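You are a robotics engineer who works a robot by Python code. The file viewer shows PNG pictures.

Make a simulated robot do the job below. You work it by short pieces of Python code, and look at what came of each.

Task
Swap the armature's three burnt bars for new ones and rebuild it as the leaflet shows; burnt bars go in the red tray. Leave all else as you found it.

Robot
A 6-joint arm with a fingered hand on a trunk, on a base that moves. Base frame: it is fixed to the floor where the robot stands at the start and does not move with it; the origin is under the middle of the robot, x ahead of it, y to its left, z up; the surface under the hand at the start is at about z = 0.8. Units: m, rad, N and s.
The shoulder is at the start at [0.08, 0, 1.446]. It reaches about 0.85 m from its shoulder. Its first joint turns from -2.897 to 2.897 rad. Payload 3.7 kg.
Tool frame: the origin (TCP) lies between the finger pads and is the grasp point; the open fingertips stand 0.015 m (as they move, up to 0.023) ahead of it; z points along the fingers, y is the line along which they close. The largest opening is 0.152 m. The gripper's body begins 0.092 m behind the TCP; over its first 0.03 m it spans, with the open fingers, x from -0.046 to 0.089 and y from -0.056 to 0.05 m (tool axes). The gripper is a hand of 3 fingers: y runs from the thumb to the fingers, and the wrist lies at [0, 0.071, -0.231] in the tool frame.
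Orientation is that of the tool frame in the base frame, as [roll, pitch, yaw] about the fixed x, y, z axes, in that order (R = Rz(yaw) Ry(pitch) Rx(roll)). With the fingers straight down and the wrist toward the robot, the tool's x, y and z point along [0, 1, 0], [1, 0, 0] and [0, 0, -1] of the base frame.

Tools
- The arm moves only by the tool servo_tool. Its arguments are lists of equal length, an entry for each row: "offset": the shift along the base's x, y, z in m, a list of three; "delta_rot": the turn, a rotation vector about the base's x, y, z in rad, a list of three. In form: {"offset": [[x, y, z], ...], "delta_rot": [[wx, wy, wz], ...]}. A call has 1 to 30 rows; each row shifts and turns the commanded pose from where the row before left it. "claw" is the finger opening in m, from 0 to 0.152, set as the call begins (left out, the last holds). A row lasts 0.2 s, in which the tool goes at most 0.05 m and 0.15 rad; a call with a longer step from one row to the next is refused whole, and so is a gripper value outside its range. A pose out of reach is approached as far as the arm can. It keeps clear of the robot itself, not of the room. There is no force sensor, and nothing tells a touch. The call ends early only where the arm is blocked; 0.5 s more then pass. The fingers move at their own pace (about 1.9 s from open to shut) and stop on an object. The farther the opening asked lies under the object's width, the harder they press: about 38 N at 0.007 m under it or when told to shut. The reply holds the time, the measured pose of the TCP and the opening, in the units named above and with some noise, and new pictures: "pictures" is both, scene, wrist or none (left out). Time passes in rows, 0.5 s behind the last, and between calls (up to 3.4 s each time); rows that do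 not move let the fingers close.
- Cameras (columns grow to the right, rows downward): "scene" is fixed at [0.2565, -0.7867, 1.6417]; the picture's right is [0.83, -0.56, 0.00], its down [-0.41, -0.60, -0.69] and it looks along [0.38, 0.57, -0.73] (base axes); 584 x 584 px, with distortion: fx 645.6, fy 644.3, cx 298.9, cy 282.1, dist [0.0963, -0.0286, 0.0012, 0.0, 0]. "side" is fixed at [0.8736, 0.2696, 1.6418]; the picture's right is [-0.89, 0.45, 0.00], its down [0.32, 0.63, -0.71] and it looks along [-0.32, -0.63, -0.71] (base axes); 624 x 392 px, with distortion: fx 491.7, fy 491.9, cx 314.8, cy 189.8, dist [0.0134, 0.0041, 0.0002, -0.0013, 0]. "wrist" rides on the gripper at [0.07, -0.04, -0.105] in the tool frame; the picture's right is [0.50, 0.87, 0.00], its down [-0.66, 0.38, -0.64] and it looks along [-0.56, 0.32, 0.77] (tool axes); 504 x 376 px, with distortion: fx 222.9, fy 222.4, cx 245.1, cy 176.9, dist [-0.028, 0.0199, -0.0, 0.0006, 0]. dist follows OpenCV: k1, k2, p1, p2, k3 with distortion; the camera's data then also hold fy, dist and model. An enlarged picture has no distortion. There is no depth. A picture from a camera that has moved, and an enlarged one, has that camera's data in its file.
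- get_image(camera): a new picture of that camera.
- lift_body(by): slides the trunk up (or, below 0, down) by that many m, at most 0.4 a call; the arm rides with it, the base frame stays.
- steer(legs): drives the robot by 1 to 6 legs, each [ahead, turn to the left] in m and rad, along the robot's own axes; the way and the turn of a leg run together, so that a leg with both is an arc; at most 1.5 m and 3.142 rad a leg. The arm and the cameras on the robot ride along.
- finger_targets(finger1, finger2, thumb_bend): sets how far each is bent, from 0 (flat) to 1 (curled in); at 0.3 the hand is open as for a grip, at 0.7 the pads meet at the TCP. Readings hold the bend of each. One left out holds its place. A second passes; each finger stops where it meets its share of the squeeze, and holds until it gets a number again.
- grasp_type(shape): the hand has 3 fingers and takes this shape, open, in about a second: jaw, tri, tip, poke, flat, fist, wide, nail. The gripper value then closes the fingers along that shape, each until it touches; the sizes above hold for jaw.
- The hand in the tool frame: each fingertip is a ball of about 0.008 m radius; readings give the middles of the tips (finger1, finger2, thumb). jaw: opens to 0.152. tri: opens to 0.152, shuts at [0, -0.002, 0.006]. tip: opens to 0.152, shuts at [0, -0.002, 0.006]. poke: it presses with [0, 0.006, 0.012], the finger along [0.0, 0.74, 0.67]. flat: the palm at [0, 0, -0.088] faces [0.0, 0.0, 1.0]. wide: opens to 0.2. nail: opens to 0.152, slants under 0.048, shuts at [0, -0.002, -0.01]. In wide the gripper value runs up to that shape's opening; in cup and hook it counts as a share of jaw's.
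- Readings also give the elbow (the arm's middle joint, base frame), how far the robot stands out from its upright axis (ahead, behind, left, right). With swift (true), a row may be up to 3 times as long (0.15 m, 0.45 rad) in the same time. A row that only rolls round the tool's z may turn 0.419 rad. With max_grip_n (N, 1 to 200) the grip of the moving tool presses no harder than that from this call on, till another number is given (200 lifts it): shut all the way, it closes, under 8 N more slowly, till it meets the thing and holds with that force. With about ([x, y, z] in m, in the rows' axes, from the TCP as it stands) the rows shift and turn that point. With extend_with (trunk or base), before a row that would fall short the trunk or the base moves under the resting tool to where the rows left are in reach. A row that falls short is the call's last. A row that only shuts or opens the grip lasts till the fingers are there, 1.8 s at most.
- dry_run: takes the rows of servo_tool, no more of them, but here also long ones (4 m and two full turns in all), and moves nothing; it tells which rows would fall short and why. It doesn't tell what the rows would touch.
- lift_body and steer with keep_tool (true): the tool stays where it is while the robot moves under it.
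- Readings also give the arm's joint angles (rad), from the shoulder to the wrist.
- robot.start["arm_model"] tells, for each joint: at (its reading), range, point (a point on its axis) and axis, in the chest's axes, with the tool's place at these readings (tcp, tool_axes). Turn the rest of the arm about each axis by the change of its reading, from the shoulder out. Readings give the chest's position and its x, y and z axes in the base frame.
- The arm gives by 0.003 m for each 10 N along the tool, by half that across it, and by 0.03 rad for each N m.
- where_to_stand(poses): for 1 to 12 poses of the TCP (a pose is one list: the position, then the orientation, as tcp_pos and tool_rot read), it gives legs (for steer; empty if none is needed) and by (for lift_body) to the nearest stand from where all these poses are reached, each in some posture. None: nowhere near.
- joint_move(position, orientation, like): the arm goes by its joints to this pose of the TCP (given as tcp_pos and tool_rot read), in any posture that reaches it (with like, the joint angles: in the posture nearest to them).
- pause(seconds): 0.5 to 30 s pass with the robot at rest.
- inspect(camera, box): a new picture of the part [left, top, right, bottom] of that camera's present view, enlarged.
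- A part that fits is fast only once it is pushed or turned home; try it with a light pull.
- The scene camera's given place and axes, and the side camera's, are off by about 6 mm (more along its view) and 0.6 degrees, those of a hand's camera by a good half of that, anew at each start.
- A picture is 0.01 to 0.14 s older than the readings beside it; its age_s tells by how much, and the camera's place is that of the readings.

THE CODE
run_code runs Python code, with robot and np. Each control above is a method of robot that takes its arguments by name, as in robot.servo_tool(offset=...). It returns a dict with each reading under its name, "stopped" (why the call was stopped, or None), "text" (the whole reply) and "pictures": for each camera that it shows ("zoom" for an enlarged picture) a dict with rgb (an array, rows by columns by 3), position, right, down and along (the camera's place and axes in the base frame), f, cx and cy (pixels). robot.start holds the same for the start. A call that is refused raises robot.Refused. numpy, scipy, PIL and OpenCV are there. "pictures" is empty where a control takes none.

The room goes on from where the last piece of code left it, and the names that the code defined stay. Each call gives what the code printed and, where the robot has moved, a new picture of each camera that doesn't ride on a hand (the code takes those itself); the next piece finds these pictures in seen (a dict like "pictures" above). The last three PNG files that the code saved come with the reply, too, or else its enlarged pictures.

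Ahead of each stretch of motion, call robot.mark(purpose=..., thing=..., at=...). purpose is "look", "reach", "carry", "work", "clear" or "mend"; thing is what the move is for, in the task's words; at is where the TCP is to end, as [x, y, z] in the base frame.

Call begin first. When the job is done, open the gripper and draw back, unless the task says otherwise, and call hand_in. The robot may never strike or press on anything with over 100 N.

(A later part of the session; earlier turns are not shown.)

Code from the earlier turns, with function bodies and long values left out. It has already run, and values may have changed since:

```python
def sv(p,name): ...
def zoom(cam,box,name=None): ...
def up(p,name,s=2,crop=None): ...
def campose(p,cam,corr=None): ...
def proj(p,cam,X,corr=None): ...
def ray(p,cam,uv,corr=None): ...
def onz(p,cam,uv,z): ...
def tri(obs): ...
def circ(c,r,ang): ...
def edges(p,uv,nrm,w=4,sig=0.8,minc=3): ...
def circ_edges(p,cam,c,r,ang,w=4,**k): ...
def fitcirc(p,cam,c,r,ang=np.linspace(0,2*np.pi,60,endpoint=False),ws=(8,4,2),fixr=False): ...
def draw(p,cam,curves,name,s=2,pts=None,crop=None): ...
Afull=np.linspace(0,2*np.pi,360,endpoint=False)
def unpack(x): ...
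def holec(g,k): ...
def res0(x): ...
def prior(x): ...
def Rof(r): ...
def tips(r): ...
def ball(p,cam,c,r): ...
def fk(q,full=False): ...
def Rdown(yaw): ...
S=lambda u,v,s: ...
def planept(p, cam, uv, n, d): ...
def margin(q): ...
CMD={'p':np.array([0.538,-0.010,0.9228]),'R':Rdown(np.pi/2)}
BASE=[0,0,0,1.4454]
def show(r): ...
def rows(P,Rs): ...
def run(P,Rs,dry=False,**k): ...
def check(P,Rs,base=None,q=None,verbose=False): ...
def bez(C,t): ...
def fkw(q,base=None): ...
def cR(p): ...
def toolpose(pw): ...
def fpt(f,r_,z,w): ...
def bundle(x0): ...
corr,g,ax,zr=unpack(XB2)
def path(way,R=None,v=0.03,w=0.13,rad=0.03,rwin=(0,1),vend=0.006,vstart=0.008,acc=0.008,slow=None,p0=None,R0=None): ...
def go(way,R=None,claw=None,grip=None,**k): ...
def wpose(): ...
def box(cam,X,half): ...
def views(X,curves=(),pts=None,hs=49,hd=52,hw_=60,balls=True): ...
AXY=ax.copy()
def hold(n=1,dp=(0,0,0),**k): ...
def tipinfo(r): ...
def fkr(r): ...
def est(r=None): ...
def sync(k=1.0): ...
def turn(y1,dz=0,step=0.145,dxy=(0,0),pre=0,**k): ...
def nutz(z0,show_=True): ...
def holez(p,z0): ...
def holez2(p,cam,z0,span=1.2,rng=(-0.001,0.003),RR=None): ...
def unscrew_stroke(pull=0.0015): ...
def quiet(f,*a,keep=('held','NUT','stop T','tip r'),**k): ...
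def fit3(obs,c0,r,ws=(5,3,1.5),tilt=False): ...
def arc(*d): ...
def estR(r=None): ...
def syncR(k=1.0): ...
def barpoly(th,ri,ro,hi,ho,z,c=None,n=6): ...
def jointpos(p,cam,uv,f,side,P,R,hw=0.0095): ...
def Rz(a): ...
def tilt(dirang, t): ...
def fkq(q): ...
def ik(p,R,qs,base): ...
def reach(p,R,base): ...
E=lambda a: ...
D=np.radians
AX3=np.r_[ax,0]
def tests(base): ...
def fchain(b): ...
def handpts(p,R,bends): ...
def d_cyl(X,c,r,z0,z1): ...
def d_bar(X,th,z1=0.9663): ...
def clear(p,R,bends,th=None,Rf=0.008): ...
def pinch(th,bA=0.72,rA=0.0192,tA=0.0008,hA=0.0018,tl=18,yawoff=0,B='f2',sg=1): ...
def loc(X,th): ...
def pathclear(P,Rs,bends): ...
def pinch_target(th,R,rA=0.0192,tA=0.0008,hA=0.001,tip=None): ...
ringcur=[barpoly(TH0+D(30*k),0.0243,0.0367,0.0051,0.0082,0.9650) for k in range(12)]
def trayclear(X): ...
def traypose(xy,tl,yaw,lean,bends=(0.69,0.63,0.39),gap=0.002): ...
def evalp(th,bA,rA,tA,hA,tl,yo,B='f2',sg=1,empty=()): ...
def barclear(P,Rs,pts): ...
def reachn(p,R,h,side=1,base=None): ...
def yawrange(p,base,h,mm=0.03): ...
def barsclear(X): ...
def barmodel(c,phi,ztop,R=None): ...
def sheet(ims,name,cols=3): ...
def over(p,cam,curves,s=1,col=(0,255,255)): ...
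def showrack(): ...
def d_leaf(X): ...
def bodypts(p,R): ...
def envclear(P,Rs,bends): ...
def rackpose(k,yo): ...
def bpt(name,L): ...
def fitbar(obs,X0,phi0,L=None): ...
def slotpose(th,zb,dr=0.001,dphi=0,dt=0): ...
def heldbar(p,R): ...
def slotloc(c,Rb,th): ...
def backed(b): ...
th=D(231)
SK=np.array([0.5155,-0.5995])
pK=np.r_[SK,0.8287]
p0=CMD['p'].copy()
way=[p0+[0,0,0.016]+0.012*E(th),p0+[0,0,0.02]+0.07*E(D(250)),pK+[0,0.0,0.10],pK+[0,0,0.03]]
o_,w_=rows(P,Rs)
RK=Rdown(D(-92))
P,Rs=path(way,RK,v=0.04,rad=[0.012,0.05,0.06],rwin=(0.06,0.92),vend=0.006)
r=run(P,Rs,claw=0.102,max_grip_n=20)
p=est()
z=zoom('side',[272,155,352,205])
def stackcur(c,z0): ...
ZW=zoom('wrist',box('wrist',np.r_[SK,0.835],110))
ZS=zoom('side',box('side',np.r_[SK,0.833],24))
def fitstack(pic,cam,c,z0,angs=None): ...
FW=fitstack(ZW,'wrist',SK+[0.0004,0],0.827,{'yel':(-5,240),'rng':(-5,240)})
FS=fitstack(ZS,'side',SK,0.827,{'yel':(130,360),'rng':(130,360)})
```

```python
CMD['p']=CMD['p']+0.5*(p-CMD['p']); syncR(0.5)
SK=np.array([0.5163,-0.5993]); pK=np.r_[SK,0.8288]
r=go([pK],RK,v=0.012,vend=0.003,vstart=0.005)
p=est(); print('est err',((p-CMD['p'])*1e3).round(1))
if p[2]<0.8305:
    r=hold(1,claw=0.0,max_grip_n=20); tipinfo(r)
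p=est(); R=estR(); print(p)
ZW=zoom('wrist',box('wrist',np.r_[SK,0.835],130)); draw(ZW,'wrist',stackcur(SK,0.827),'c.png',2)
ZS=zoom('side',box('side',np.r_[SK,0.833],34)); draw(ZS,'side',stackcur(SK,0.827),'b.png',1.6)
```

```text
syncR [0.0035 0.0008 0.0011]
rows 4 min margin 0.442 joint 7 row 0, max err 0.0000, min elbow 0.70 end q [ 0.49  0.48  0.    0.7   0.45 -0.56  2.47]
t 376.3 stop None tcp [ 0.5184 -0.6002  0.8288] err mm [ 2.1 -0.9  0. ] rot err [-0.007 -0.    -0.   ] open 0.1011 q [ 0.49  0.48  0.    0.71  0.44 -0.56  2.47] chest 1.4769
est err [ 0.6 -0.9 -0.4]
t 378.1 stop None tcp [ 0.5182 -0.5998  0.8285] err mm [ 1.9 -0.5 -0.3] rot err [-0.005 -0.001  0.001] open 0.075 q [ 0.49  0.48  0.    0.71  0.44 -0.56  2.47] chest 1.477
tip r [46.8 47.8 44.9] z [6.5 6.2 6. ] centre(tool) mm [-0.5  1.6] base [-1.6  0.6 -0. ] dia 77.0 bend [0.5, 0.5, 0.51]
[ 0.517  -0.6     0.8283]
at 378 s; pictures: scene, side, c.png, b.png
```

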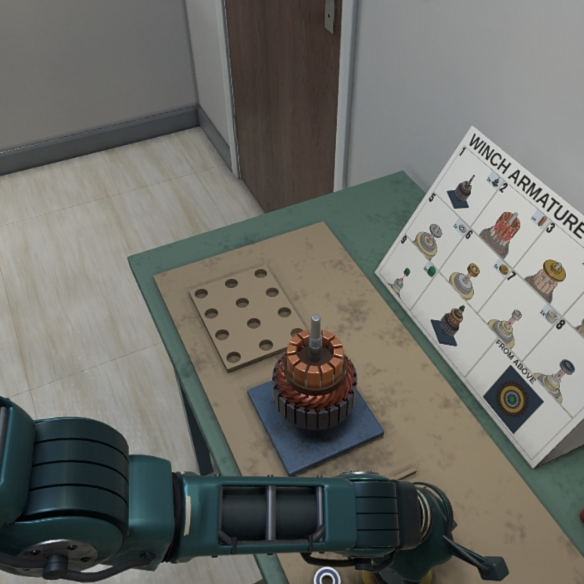

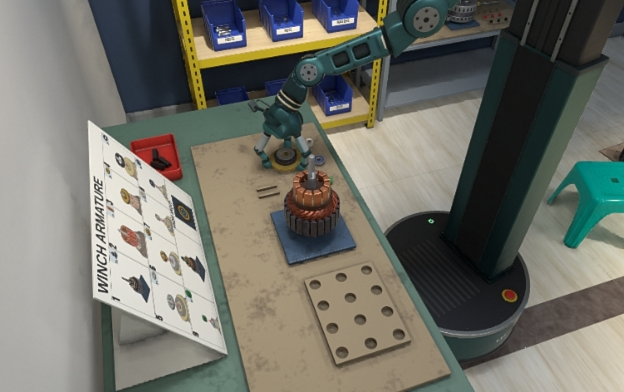

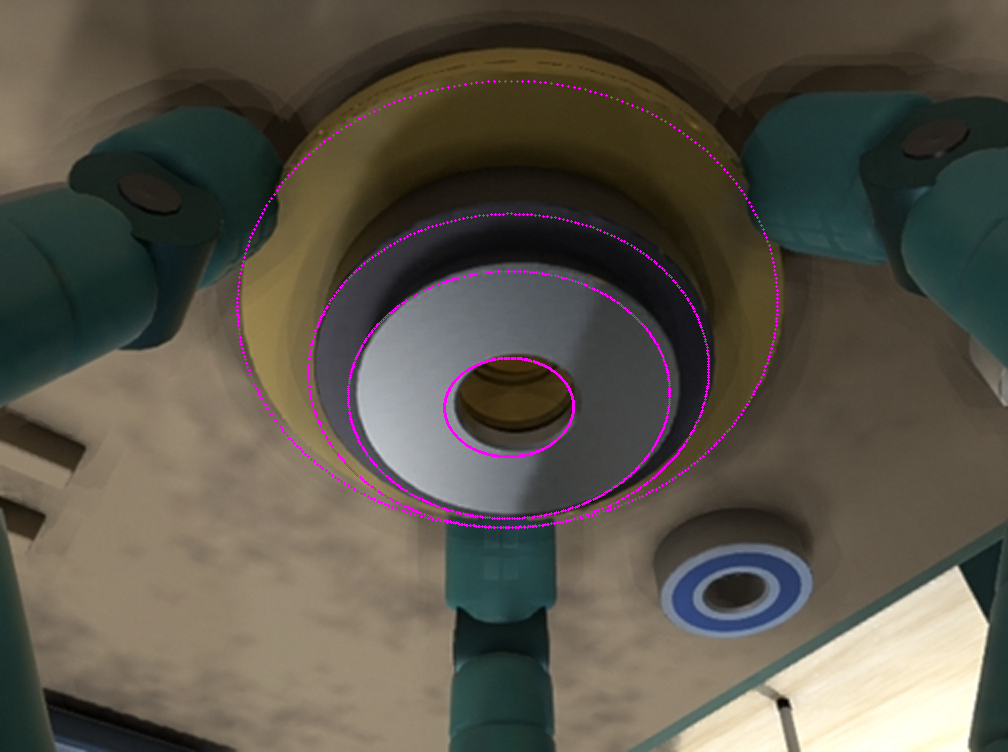

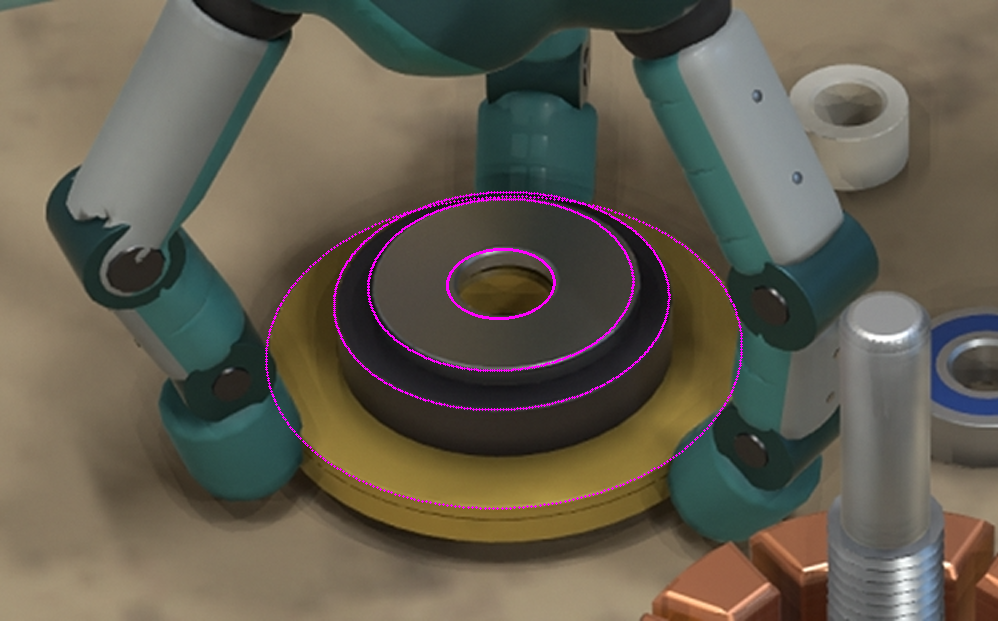

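```python
kT=R.T@(np.r_[0.5158,-0.5994,0.827]-p); print(kT)
CMD['p']=CMD['p']+0.5*(p-CMD['p'])
RA=Rdown(D(-58)); pA=np.r_[AXY[:2],1.0455]-RA@kT; p0=CMD['p'].copy(); print(pA)
robot.mark(purpose='carry',thing='clamp with ring and washer',at=[round(float(pA[0]),4),round(float(pA[1]),4),0.971])
way=[p0+[0,0,0.12],[0.540,-0.47,1.06],pA+[0,0,0.012],pA]
P,Rs=path(way,RA,v=0.035,rad=[0.09,0.08,0.012],rwin=(0.1,0.85),vend=0.004,vstart=0.004,acc=0.005); check(P,Rs); pathclear(P,Rs,(0.5,0.5,0.5))
print(min(min(d_cyl(circ(a+b@kT-[0,0,0.0076],rr,Afull[::6]),ax,0.006,0.9,1.031).min() for rr in (0.0415,0.03,0.02,0.01)) for a,b in zip(P,Rs)))
r=run(P,Rs); BASE[3]=r['chest position'][2]; tipinfo(r)
p=est(); R=estR(); print('est err',((p-CMD['p'])*1e3).round(1)); ck=p+R@kT; print(ck)
V=views(ck+[0,0,0.003],curves=stackcur(ck,ck[2]),hs=50,hd=46,hw_=130)
```

```text
[-0.0006  0.0012  0.0013]
[ 0.5618 -0.3626  1.0468]
rows 17 min margin 0.293 joint 7 row 15, max err 0.0000, min elbow 0.75 end q [ 0.01  0.49  0.    1.54  0.31 -1.4   2.7 ]
{'f1 shaft': 33.9, 'f1 ring': 67.1, 'f2 shaft': 32.9, 'f2 ring': 67.0, 'th shaft': 29.1, 'th ring': 67.3, 'palm': -108.1}
0.00797558775263626
t 382.0 stop None tcp [ 0.5624 -0.3623  1.0448] err mm [ 0.6  0.3 -2. ] rot err [ 0.004 -0.002  0.   ] open 0.0749 q [ 0.01  0.48  0.    1.54  0.31 -1.39  2.7 ] chest 1.4769
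tip r [46.8 47.8 43.3] z [6.5 6.2 6.3] centre(tool) mm [-0.5  2.7] base [-2.6 -1.  -0. ] dia 76.0 bend [0.5, 0.5, 0.51]
est err [-0.7  0.4 -2.3]
[ 0.5598 -0.3622  1.0432]
at 382 s; pictures: scene, side, a.png, b.png, c.png
```

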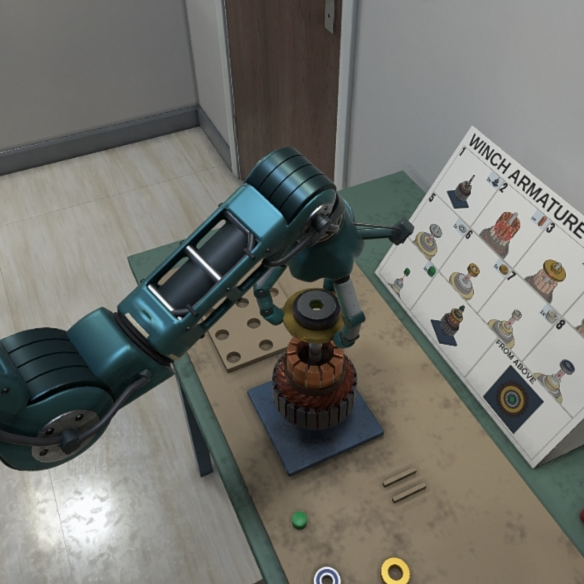

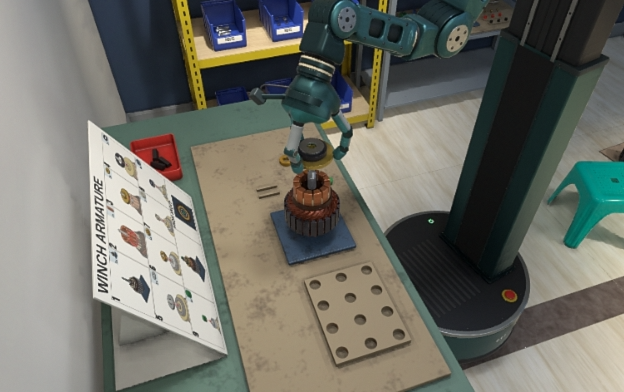

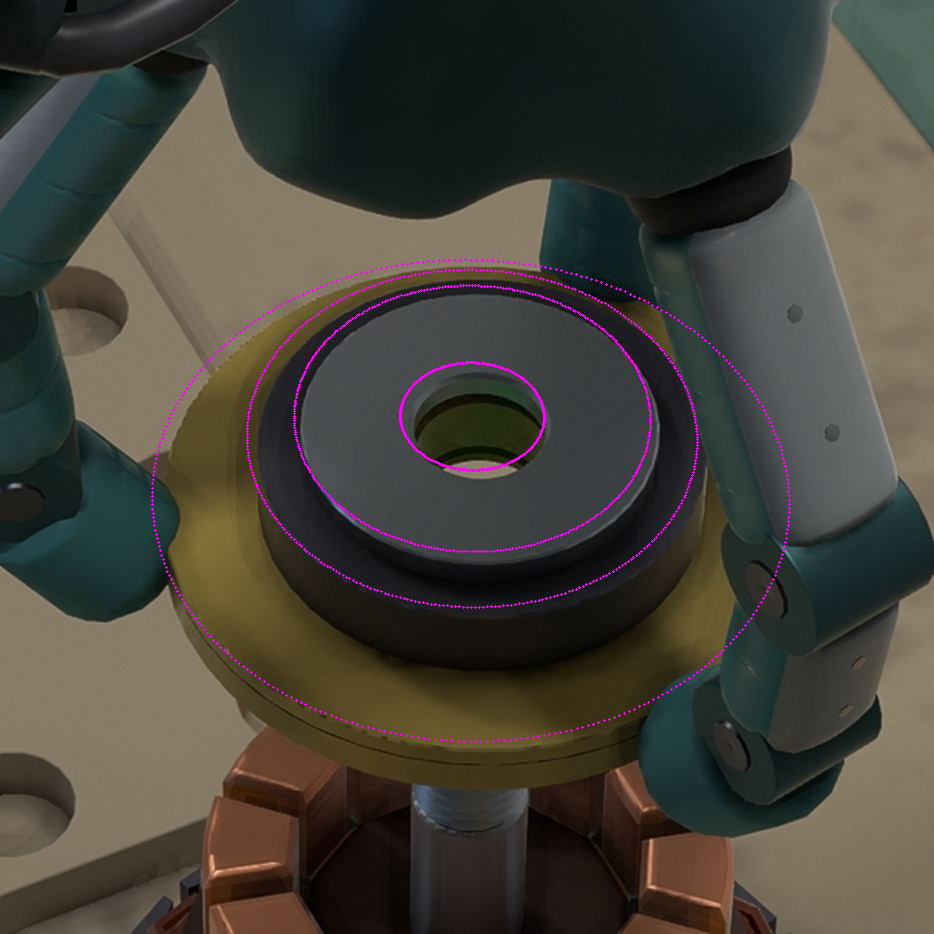

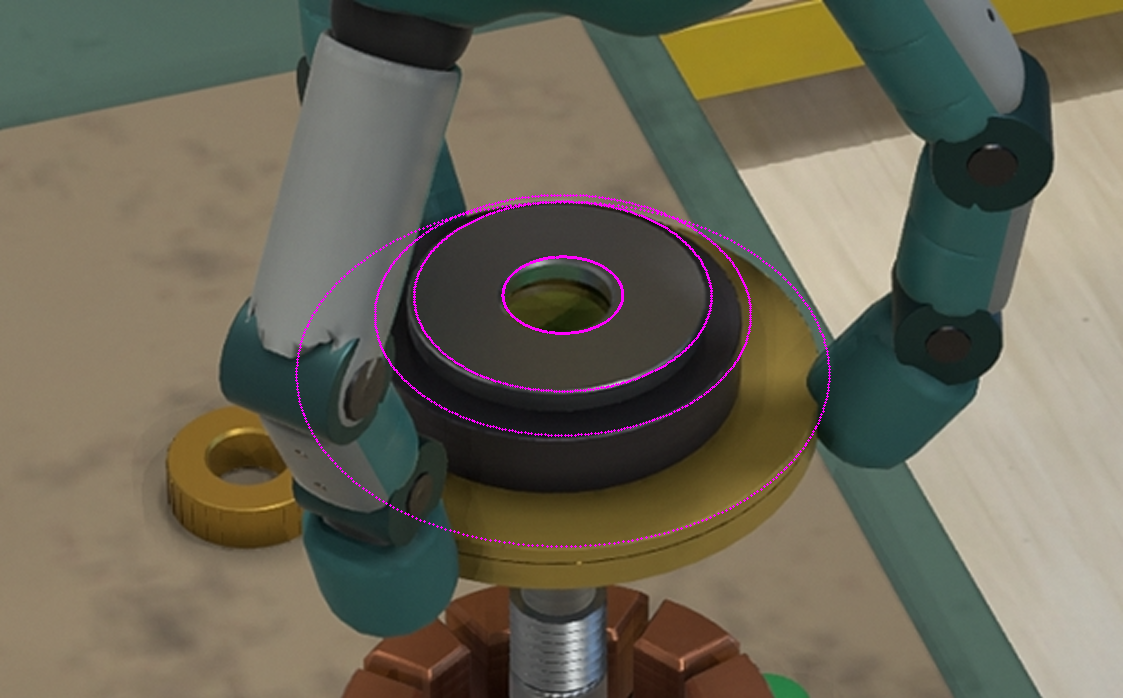

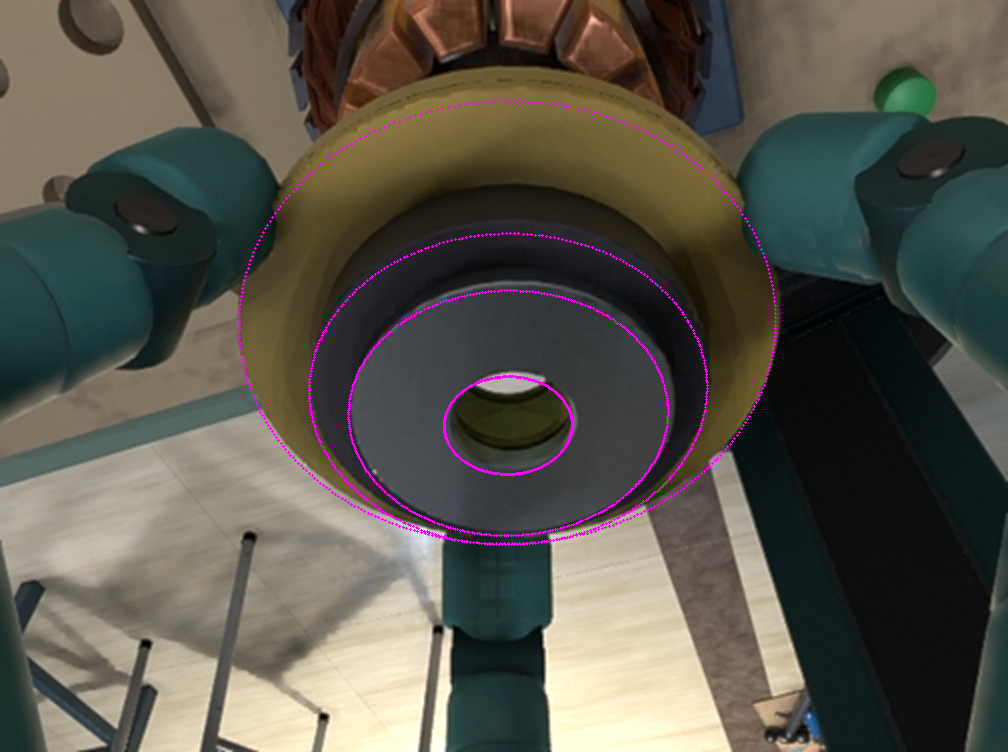

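```python
AF=np.linspace(0,2*np.pi,72,endpoint=False); rg=lambda a,b,n=40:np.radians(np.linspace(a,b,n))
def stackfit(V,c):
    c=np.array(c)
    w,e1=fit3([(V['scene'],'scene',AF),(V['side'],'side',rg(20,300,60))],c+[0,0,0.0148],0.0229,ws=(9,5,2))
    y,e2=fit3([(V['scene'],'scene',np.r_[rg(70,125,20),rg(175,255,30)]),(V['side'],'side',np.r_[rg(60,125,25),rg(170,215,20)])],w-[0,0,0.0148],0.0413,ws=(5,3,1.5))
    g,e3=fit3([(V['scene'],'scene',rg(60,300)),(V['side'],'side',rg(20,200))],w-[0,0,0.0035],0.0289,ws=(5,3,1.5))
    print('washer',((w-AX3)*1e3).round(2),round(e1,2),'ring',((g-AX3)*1e3).round(2),round(e3,2),'clamp',((y-AX3)*1e3).round(2),round(e2,2))
    cs=[circ(w,0.0229,AF),circ(g,0.0289,AF),circ(y,0.0413,AF)]
    sheet([over(V['scene'],'scene',cs,1.5)],'a.png',1); sheet([over(V['side'],'side',cs,1.7)],'b.png',1)
    return w,g,y
w,g,y=stackfit(V,ck+[0.001,-0.001,0])
```

```text
washer [  -0.33   -0.82 1056.83] 0.48 ring [  -0.03   -1.02 1053.26] 0.29 clamp [   0.36   -0.43 1042.  ] 0.21
at 382 s; pictures: a.png, b.png
```

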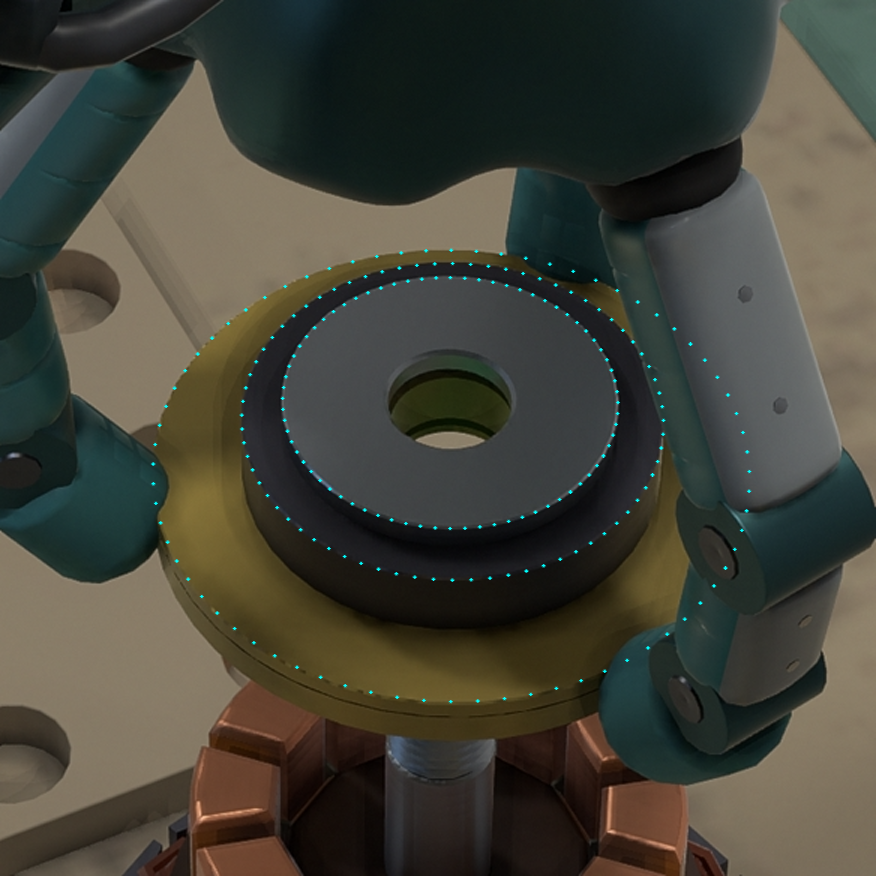

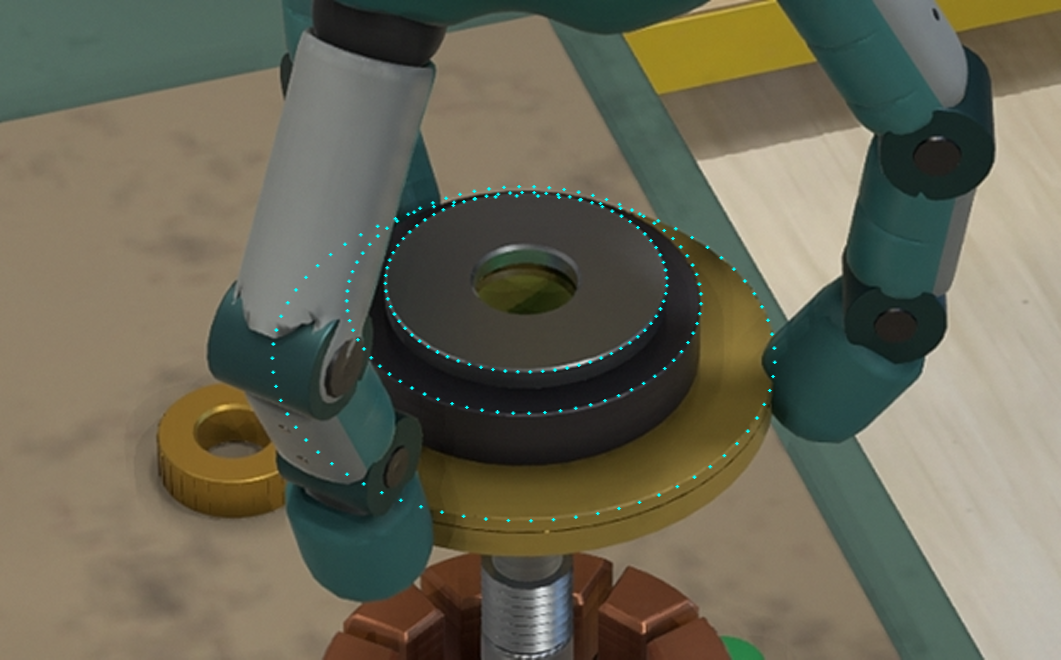

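```python
cur=(w+y)/2-AX3; d=np.array([-cur[0]*0.8,-cur[1]*0.8,1.0030-y[2]]); print(d)
p0=CMD['p'].copy(); fs=(0.08,0.22,0.42,0.64,0.83,0.95,1.0)
r=run([p0+d*np.array([1,1,f]) for f in fs],[RA]*len(fs))
p=est(); R=estR(); print('est err',((p-CMD['p'])*1e3).round(1))
ck=np.r_[AXY[:2],1.003]
V={'scene':zoom('scene',box('scene',ck+[0,0,0.003],50)),'side':zoom('side',box('side',ck+[0,0,0.003],46))}
w,g,y=stackfit(V,ck)
```

```text
[-0.      0.0005 -0.039 ]
t 383.9 stop None tcp [ 0.5631 -0.3624  1.0076] err mm [ 1.3 -0.3 -0.2] rot err [ 0.005 -0.004  0.002] open 0.0749 q [ 0.01  0.45  0.    1.45  0.32 -1.27  2.66] chest 1.4769
est err [ 0.3 -0.7 -0.6]
washer [   0.81   -1.21 1020.02] 0.43 ring [   1.09   -1.41 1016.52] 0.26 clamp [   1.42   -0.8  1005.18] 0.24
at 384 s; pictures: scene, side, a.png, b.png
```

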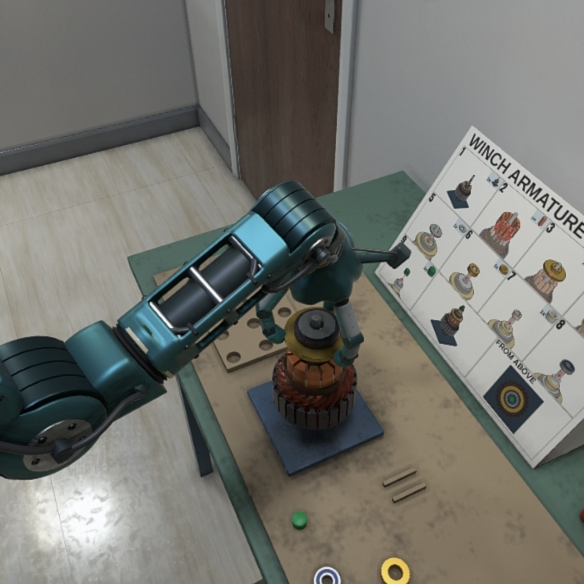

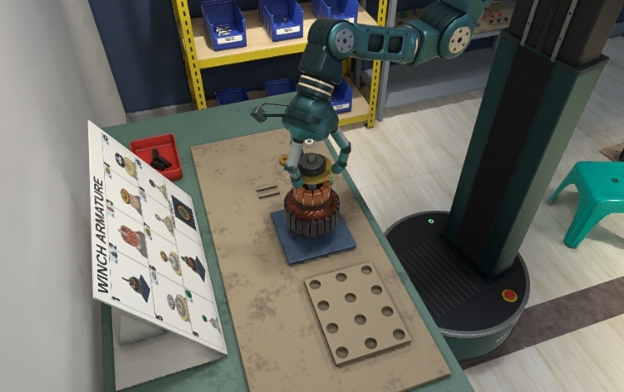

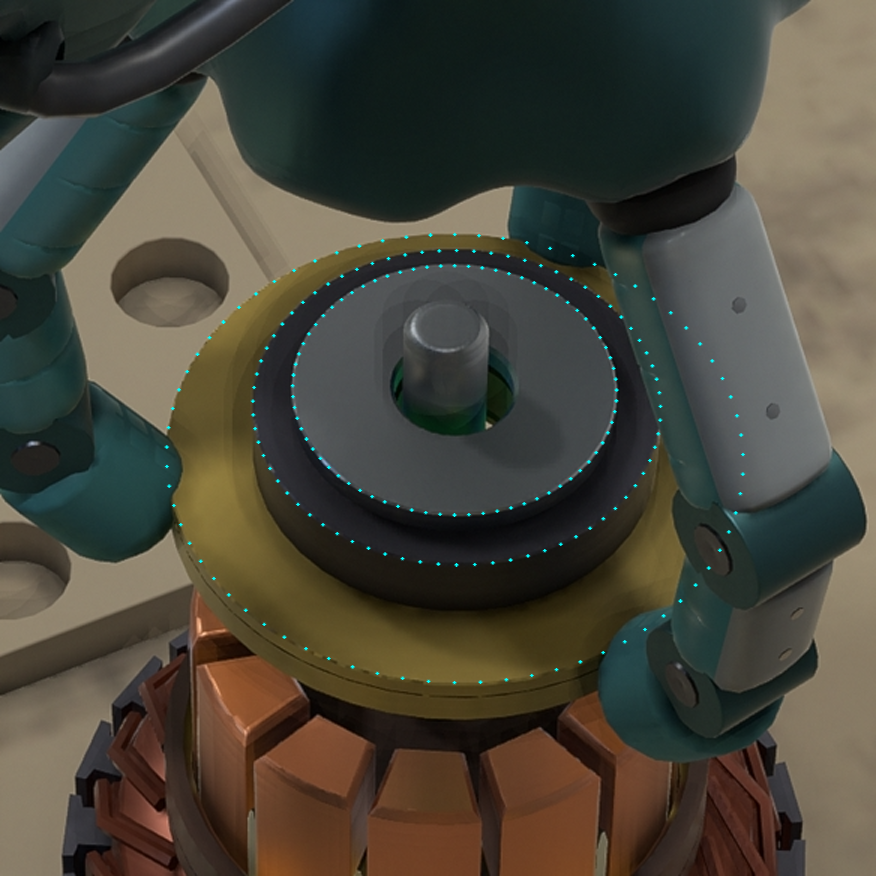

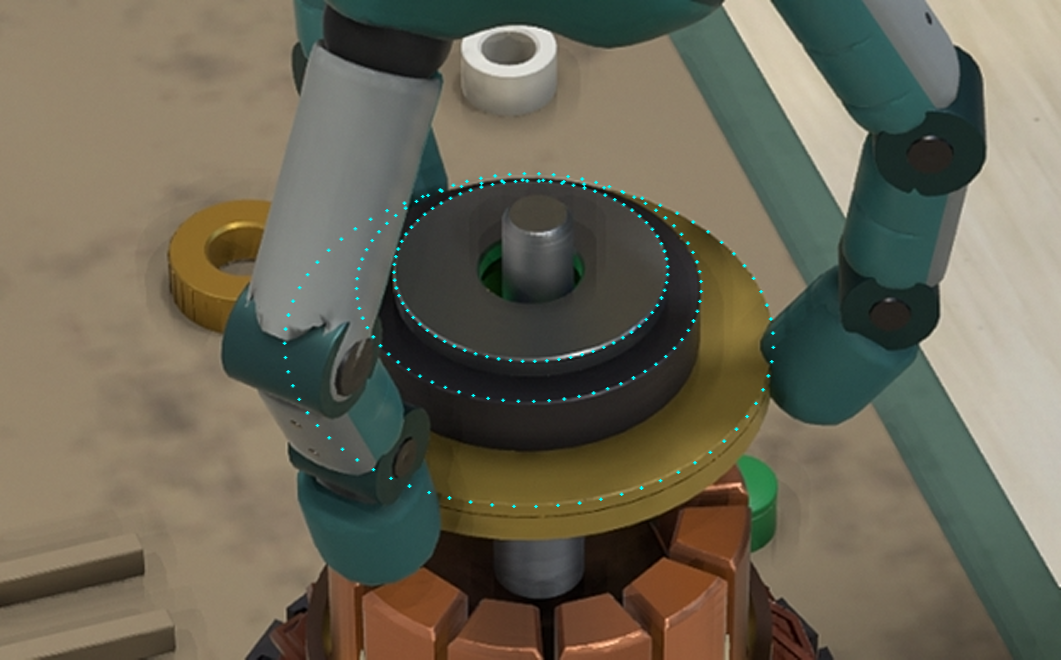

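```python
cur=(0.4*w+0.6*y)-AX3; d=np.array([-cur[0]*0.8,-cur[1]*0.8,0.9975-y[2]]); print(d)
p0=CMD['p'].copy(); fs=(0.15,0.4,0.6,0.8,1.0)
r=run([p0+d*np.array([1,1,f]) for f in fs],[RA]*len(fs)); tipinfo(r)
p=est(); R=estR(); print('est err',((p-CMD['p'])*1e3).round(1))
ck=np.r_[AXY[:2],0.9975]
V={'scene':zoom('scene',box('scene',ck+[0,0,0.003],50)),'side':zoom('side',box('side',ck+[0,0,0.003],46))}
w,g,y=stackfit(V,ck); print('tcp over clamp top',p[2]-y[2])
```

```text
[-0.0009  0.0008 -0.0077]
t 385.4 stop None tcp [ 0.5607 -0.3603  0.9999] err mm [-0.2  1.  -0.2] rot err [ 0.003 -0.005  0.   ] open 0.0749 q [ 0.01  0.44  0.    1.44  0.32 -1.25  2.66] chest 1.477
tip r [46.8 47.5 43.3] z [6.5 5.3 6.3] centre(tool) mm [-0.4  2.6] base [-2.4 -1.1 -0. ] dia 75.9 bend [0.5, 0.5, 0.51]
est err [-0.5  0.6  0.3]
washer [  -0.96    0.63 1012.98] 0.43 ring [  -0.66    0.44 1009.48] 0.38 clamp [ -0.3    0.99 998.13] 0.22
tcp over clamp top 0.0022514437616616423
at 385 s; pictures: scene, side, a.png, b.png
```

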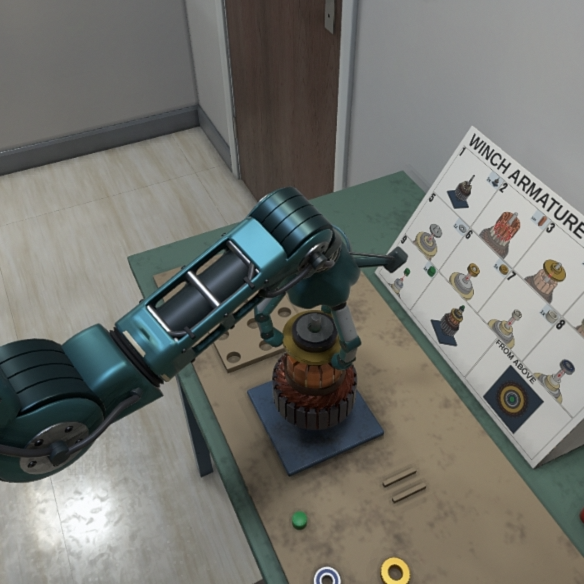

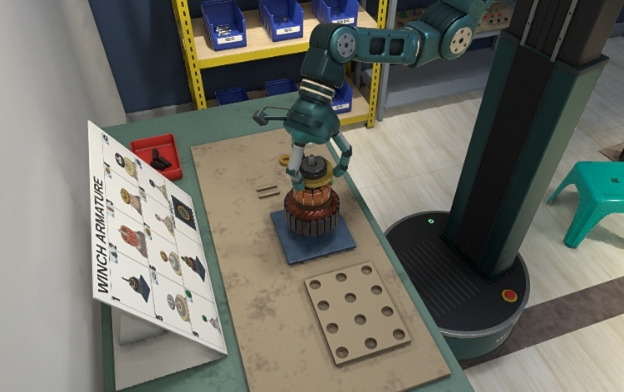

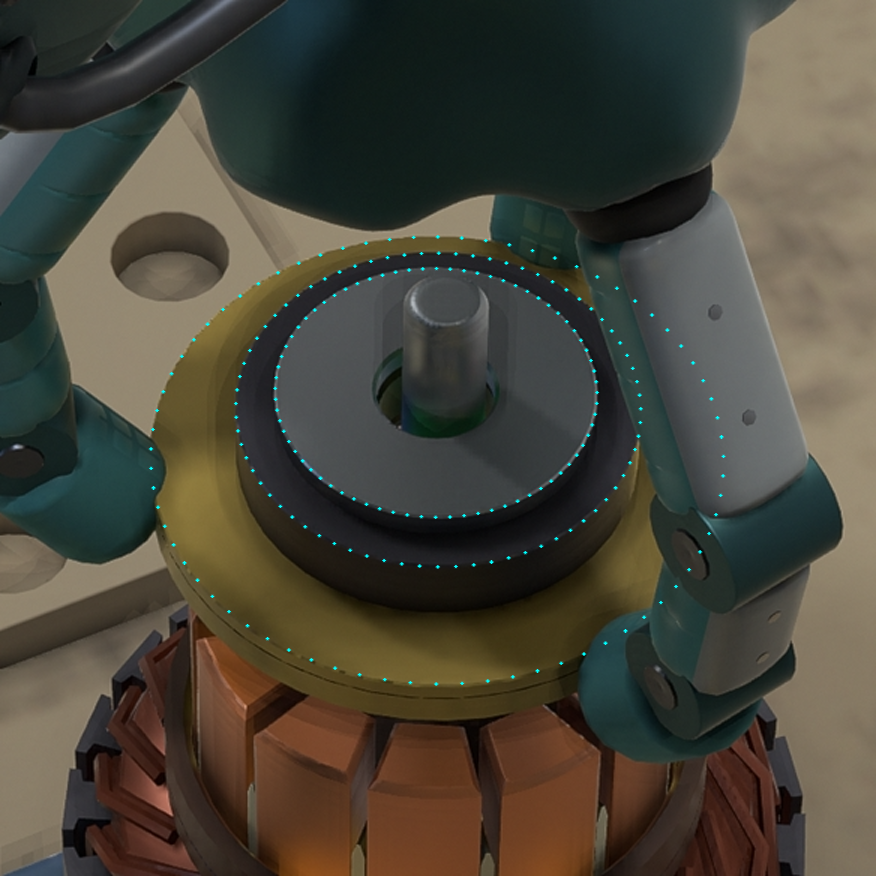

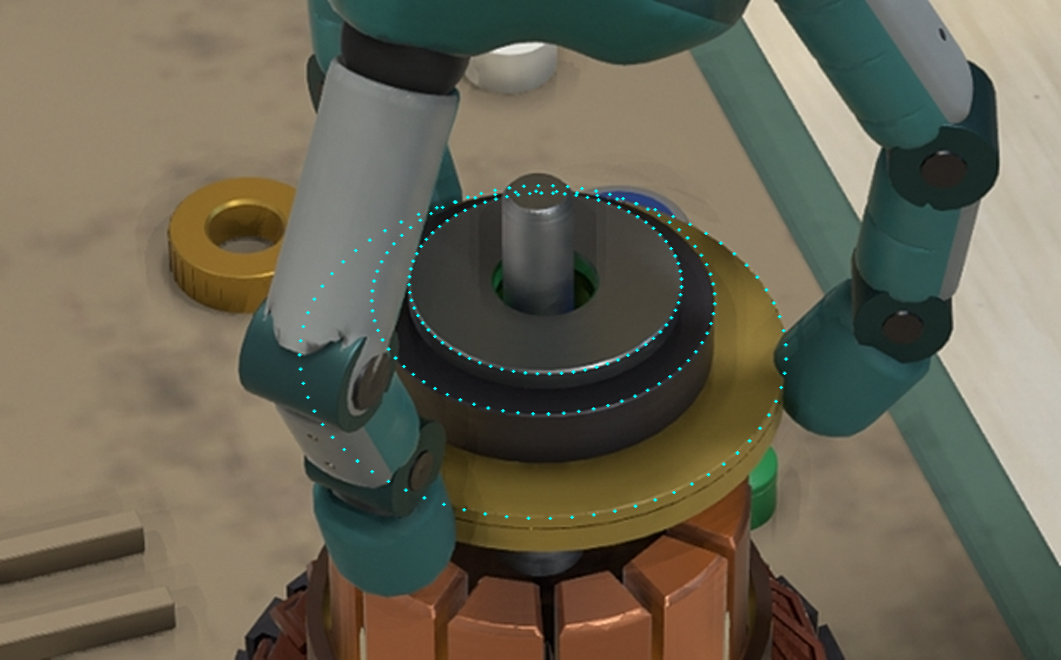

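```python
d=np.array([0.0006,-0.0005,0.9765-y[2]]); p0=CMD['p'].copy(); fs=(0.12,0.28,0.44,0.57,0.7,0.83,0.94,1.0)
r=run([p0+d*np.array([1,1,f]) for f in fs],[RA]*len(fs)); tipinfo(r)
p=est(); R=estR(); print('est err',((p-CMD['p'])*1e3).round(1))
ck=np.r_[AXY[:2],0.9765]
V={'scene':zoom('scene',box('scene',ck+[0,0,0.003],50)),'side':zoom('side',box('side',ck+[0,0,0.003],46))}
w,g,y=stackfit(V,ck); print('tcp over clamp top',p[2]-y[2])
```

```text
t 387.5 stop None tcp [ 0.5609 -0.3613  0.9794] err mm [-0.6  0.5  0.9] rot err [ 0.005 -0.004  0.002] open 0.0751 q [ 0.01  0.44  0.    1.37  0.33 -1.18  2.63] chest 1.4769
tip r [46.8 47.5 43.3] z [6.5 5.3 6.3] centre(tool) mm [-0.4  2.6] base [-2.4 -1.1 -0. ] dia 75.9 bend [0.5, 0.5, 0.51]
est err [-1.3  0.7  0.7]
washer [ -0.52  -0.12 991.54] 0.24 ring [ -0.4   -0.18 988.41] 0.45 clamp [  0.12  -0.02 976.79] 0.27
tcp over clamp top 0.002374293203864397
at 387 s; pictures: scene, side, a.png, b.png
```

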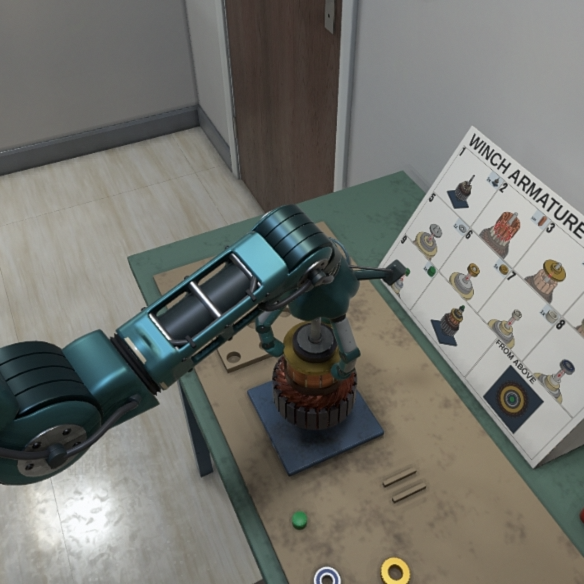

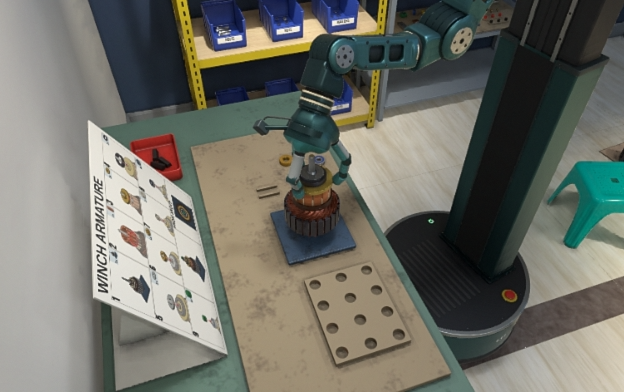

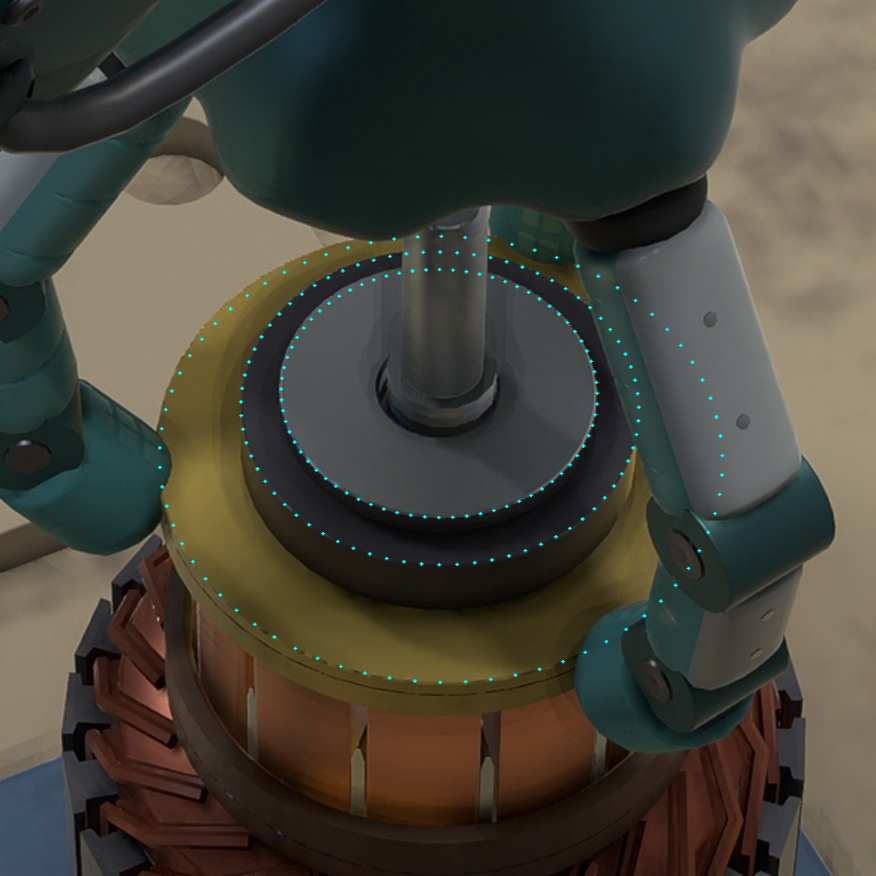

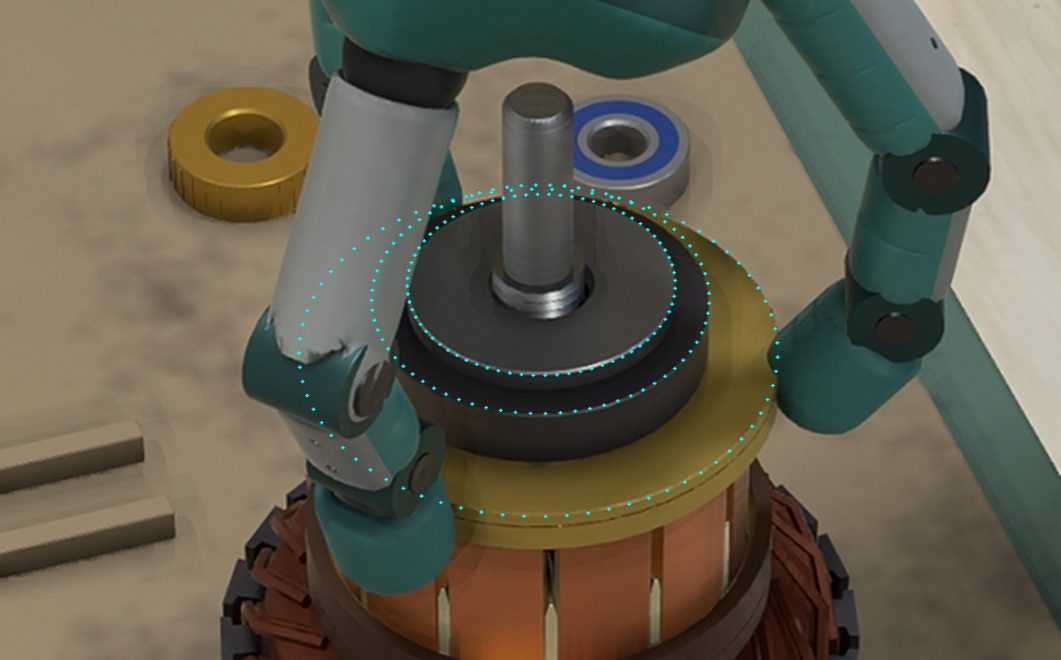

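```python
d=np.array([0.0,0.0,0.9683-y[2]]); p0=CMD['p'].copy(); fs=(0.25,0.5,0.72,0.88,1.0)
r=run([p0+d*np.array([1,1,f]) for f in fs],[RA]*len(fs)); tipinfo(r)
p=est(); R=estR(); print('est err',((p-CMD['p'])*1e3).round(1))
ck=np.r_[AXY[:2],0.9695]
V={'scene':zoom('scene',box('scene',ck+[0,0,0.003],50)),'side':zoom('side',box('side',ck+[0,0,0.003],46))}
w,g,y=stackfit(V,ck); print('tcp over clamp top',p[2]-y[2])
```

```text
t 389.0 stop None tcp [ 0.5605 -0.3614  0.9705] err mm [-1.   0.4  0.5] rot err [-0.001 -0.005  0.001] open 0.0754 q [ 0.01  0.44  0.    1.34  0.33 -1.15  2.62] chest 1.477
tip r [46.8 47.5 45.1] z [6.5 5.3 5.4] centre(tool) mm [-0.4  1.4] base [-1.4 -0.4 -0. ] dia 77.0 bend [0.5, 0.5, 0.5]
est err [-1.5  0.1  1.3]
washer [ -0.35   0.2  984.53] 0.37 ring [ -0.43  -0.33 980.94] 0.22 clamp [ -0.18   0.04 969.82] 0.34
tcp over clamp top 0.0014317534343903926
at 389 s; pictures: scene, side, a.png, b.png
```

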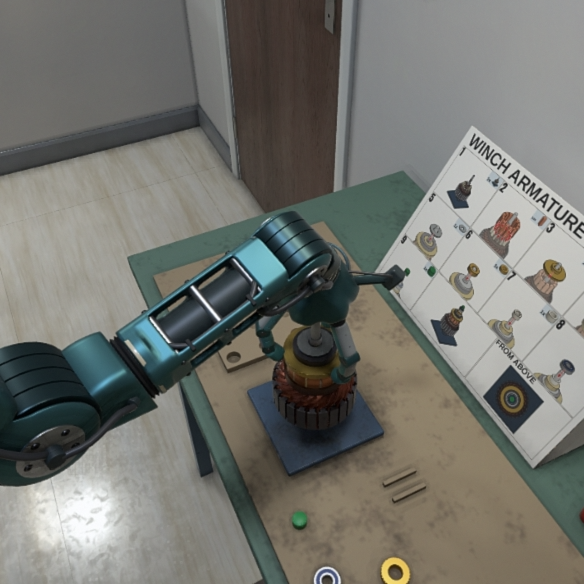

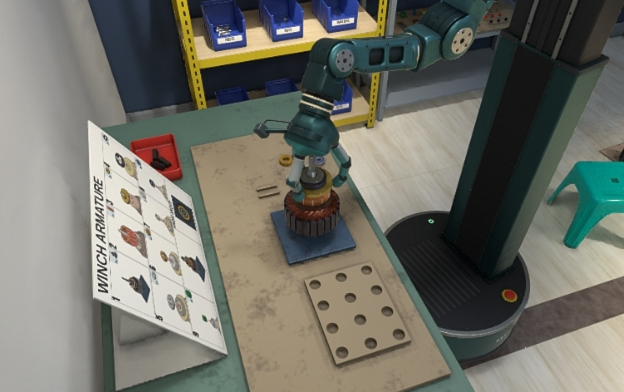

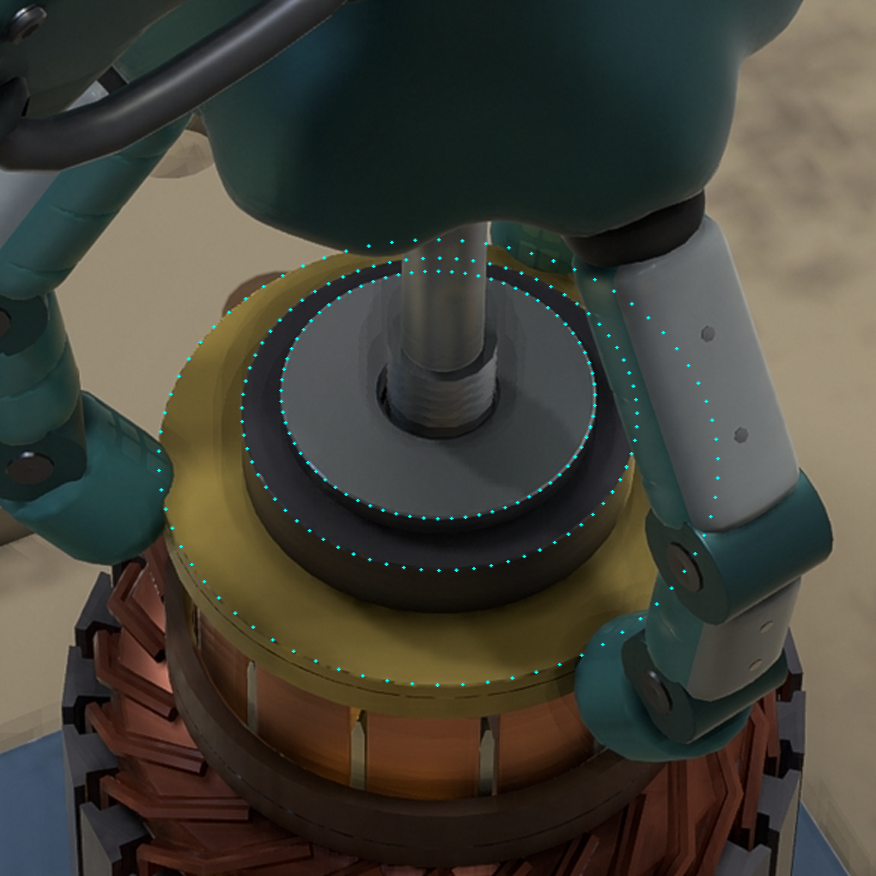

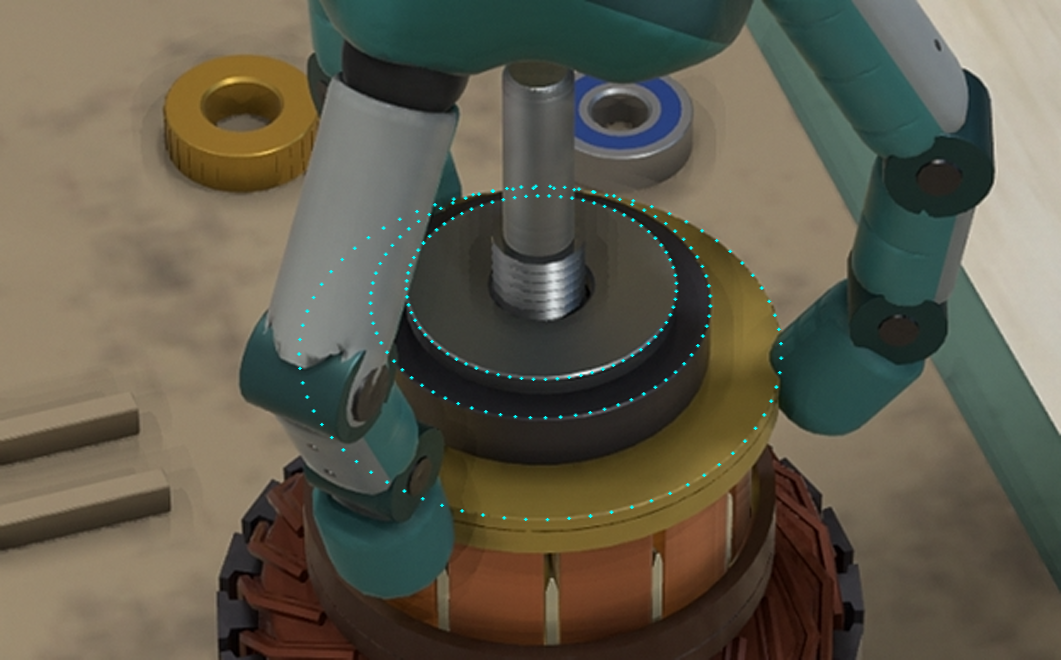

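```python
robot.mark(purpose='clear',thing='clamp with ring and washer',at=CMD['p'].round(4).tolist())
r=hold(2,max_grip_n=4); r=hold(1,claw=0.098); tipinfo(r)
NP=np.array([0.5146,-0.5998,0.8238])
za=zoom('scene',box('scene',NP,22)); zb=zoom('side',box('side',NP,18))
cN,e=fit3([(za,'scene',AF,0.00916),(zb,'side',AF,0.00916)],NP,0.00916,ws=(14,7,3)); print(cN,e)
cN2,e=fit3([(za,'scene',AF,0.0165),(zb,'side',rg(150,330),0.0165)],cN,0.0165,ws=(7,3)); print(cN2,e)
sheet([over(za,'scene',[circ(cN,0.00916,AF),circ(cN,0.017,AF)],1),over(zb,'side',[circ(cN,0.00916,AF),circ(cN,0.017,AF)],1.2)],'a.png',2)
ck=np.r_[AXY[:2],0.9695]
V={'scene':zoom('scene',box('scene',ck+[0,0,0.003],50)),'side':zoom('side',box('side',ck+[0,0,0.003],46))}
wv,e1=fit3([(V['scene'],'scene',AF),(V['side'],'side',rg(20,300,60))],ck+[0,0,0.0148],0.0229,ws=(9,5,2)); print((wv-AX3)*1e3)
```

```text
t 389.9 stop None tcp [ 0.5602 -0.3616  0.9704] err mm [-1.3  0.2  0.4] rot err [-0.003 -0.004  0.001] open 0.0776 q [ 0.01  0.44  0.    1.34  0.33 -1.15  2.62] chest 1.477
t 391.2 stop None tcp [ 0.5604 -0.3615  0.9706] err mm [-1.1  0.3  0.6] rot err [-0.001 -0.005  0.001] open 0.0967 q [ 0.01  0.43  0.    1.34  0.33 -1.15  2.62] chest 1.4769
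tip r [57.4 56.6 57.2] z [5.5 6.1 6.2] centre(tool) mm [ 0.4 -0.1] base [ 0.3 -0.3  0. ] dia 98.1 bend [0.44, 0.45, 0.45]
[ 0.5147 -0.5995  0.8239] 0.17184646223615246
[ 0.5148 -0.5994  0.8241] 0.49921684103981956
[ -0.3759   0.2727 984.4754]
at 391 s; pictures: scene, side, a.png
```

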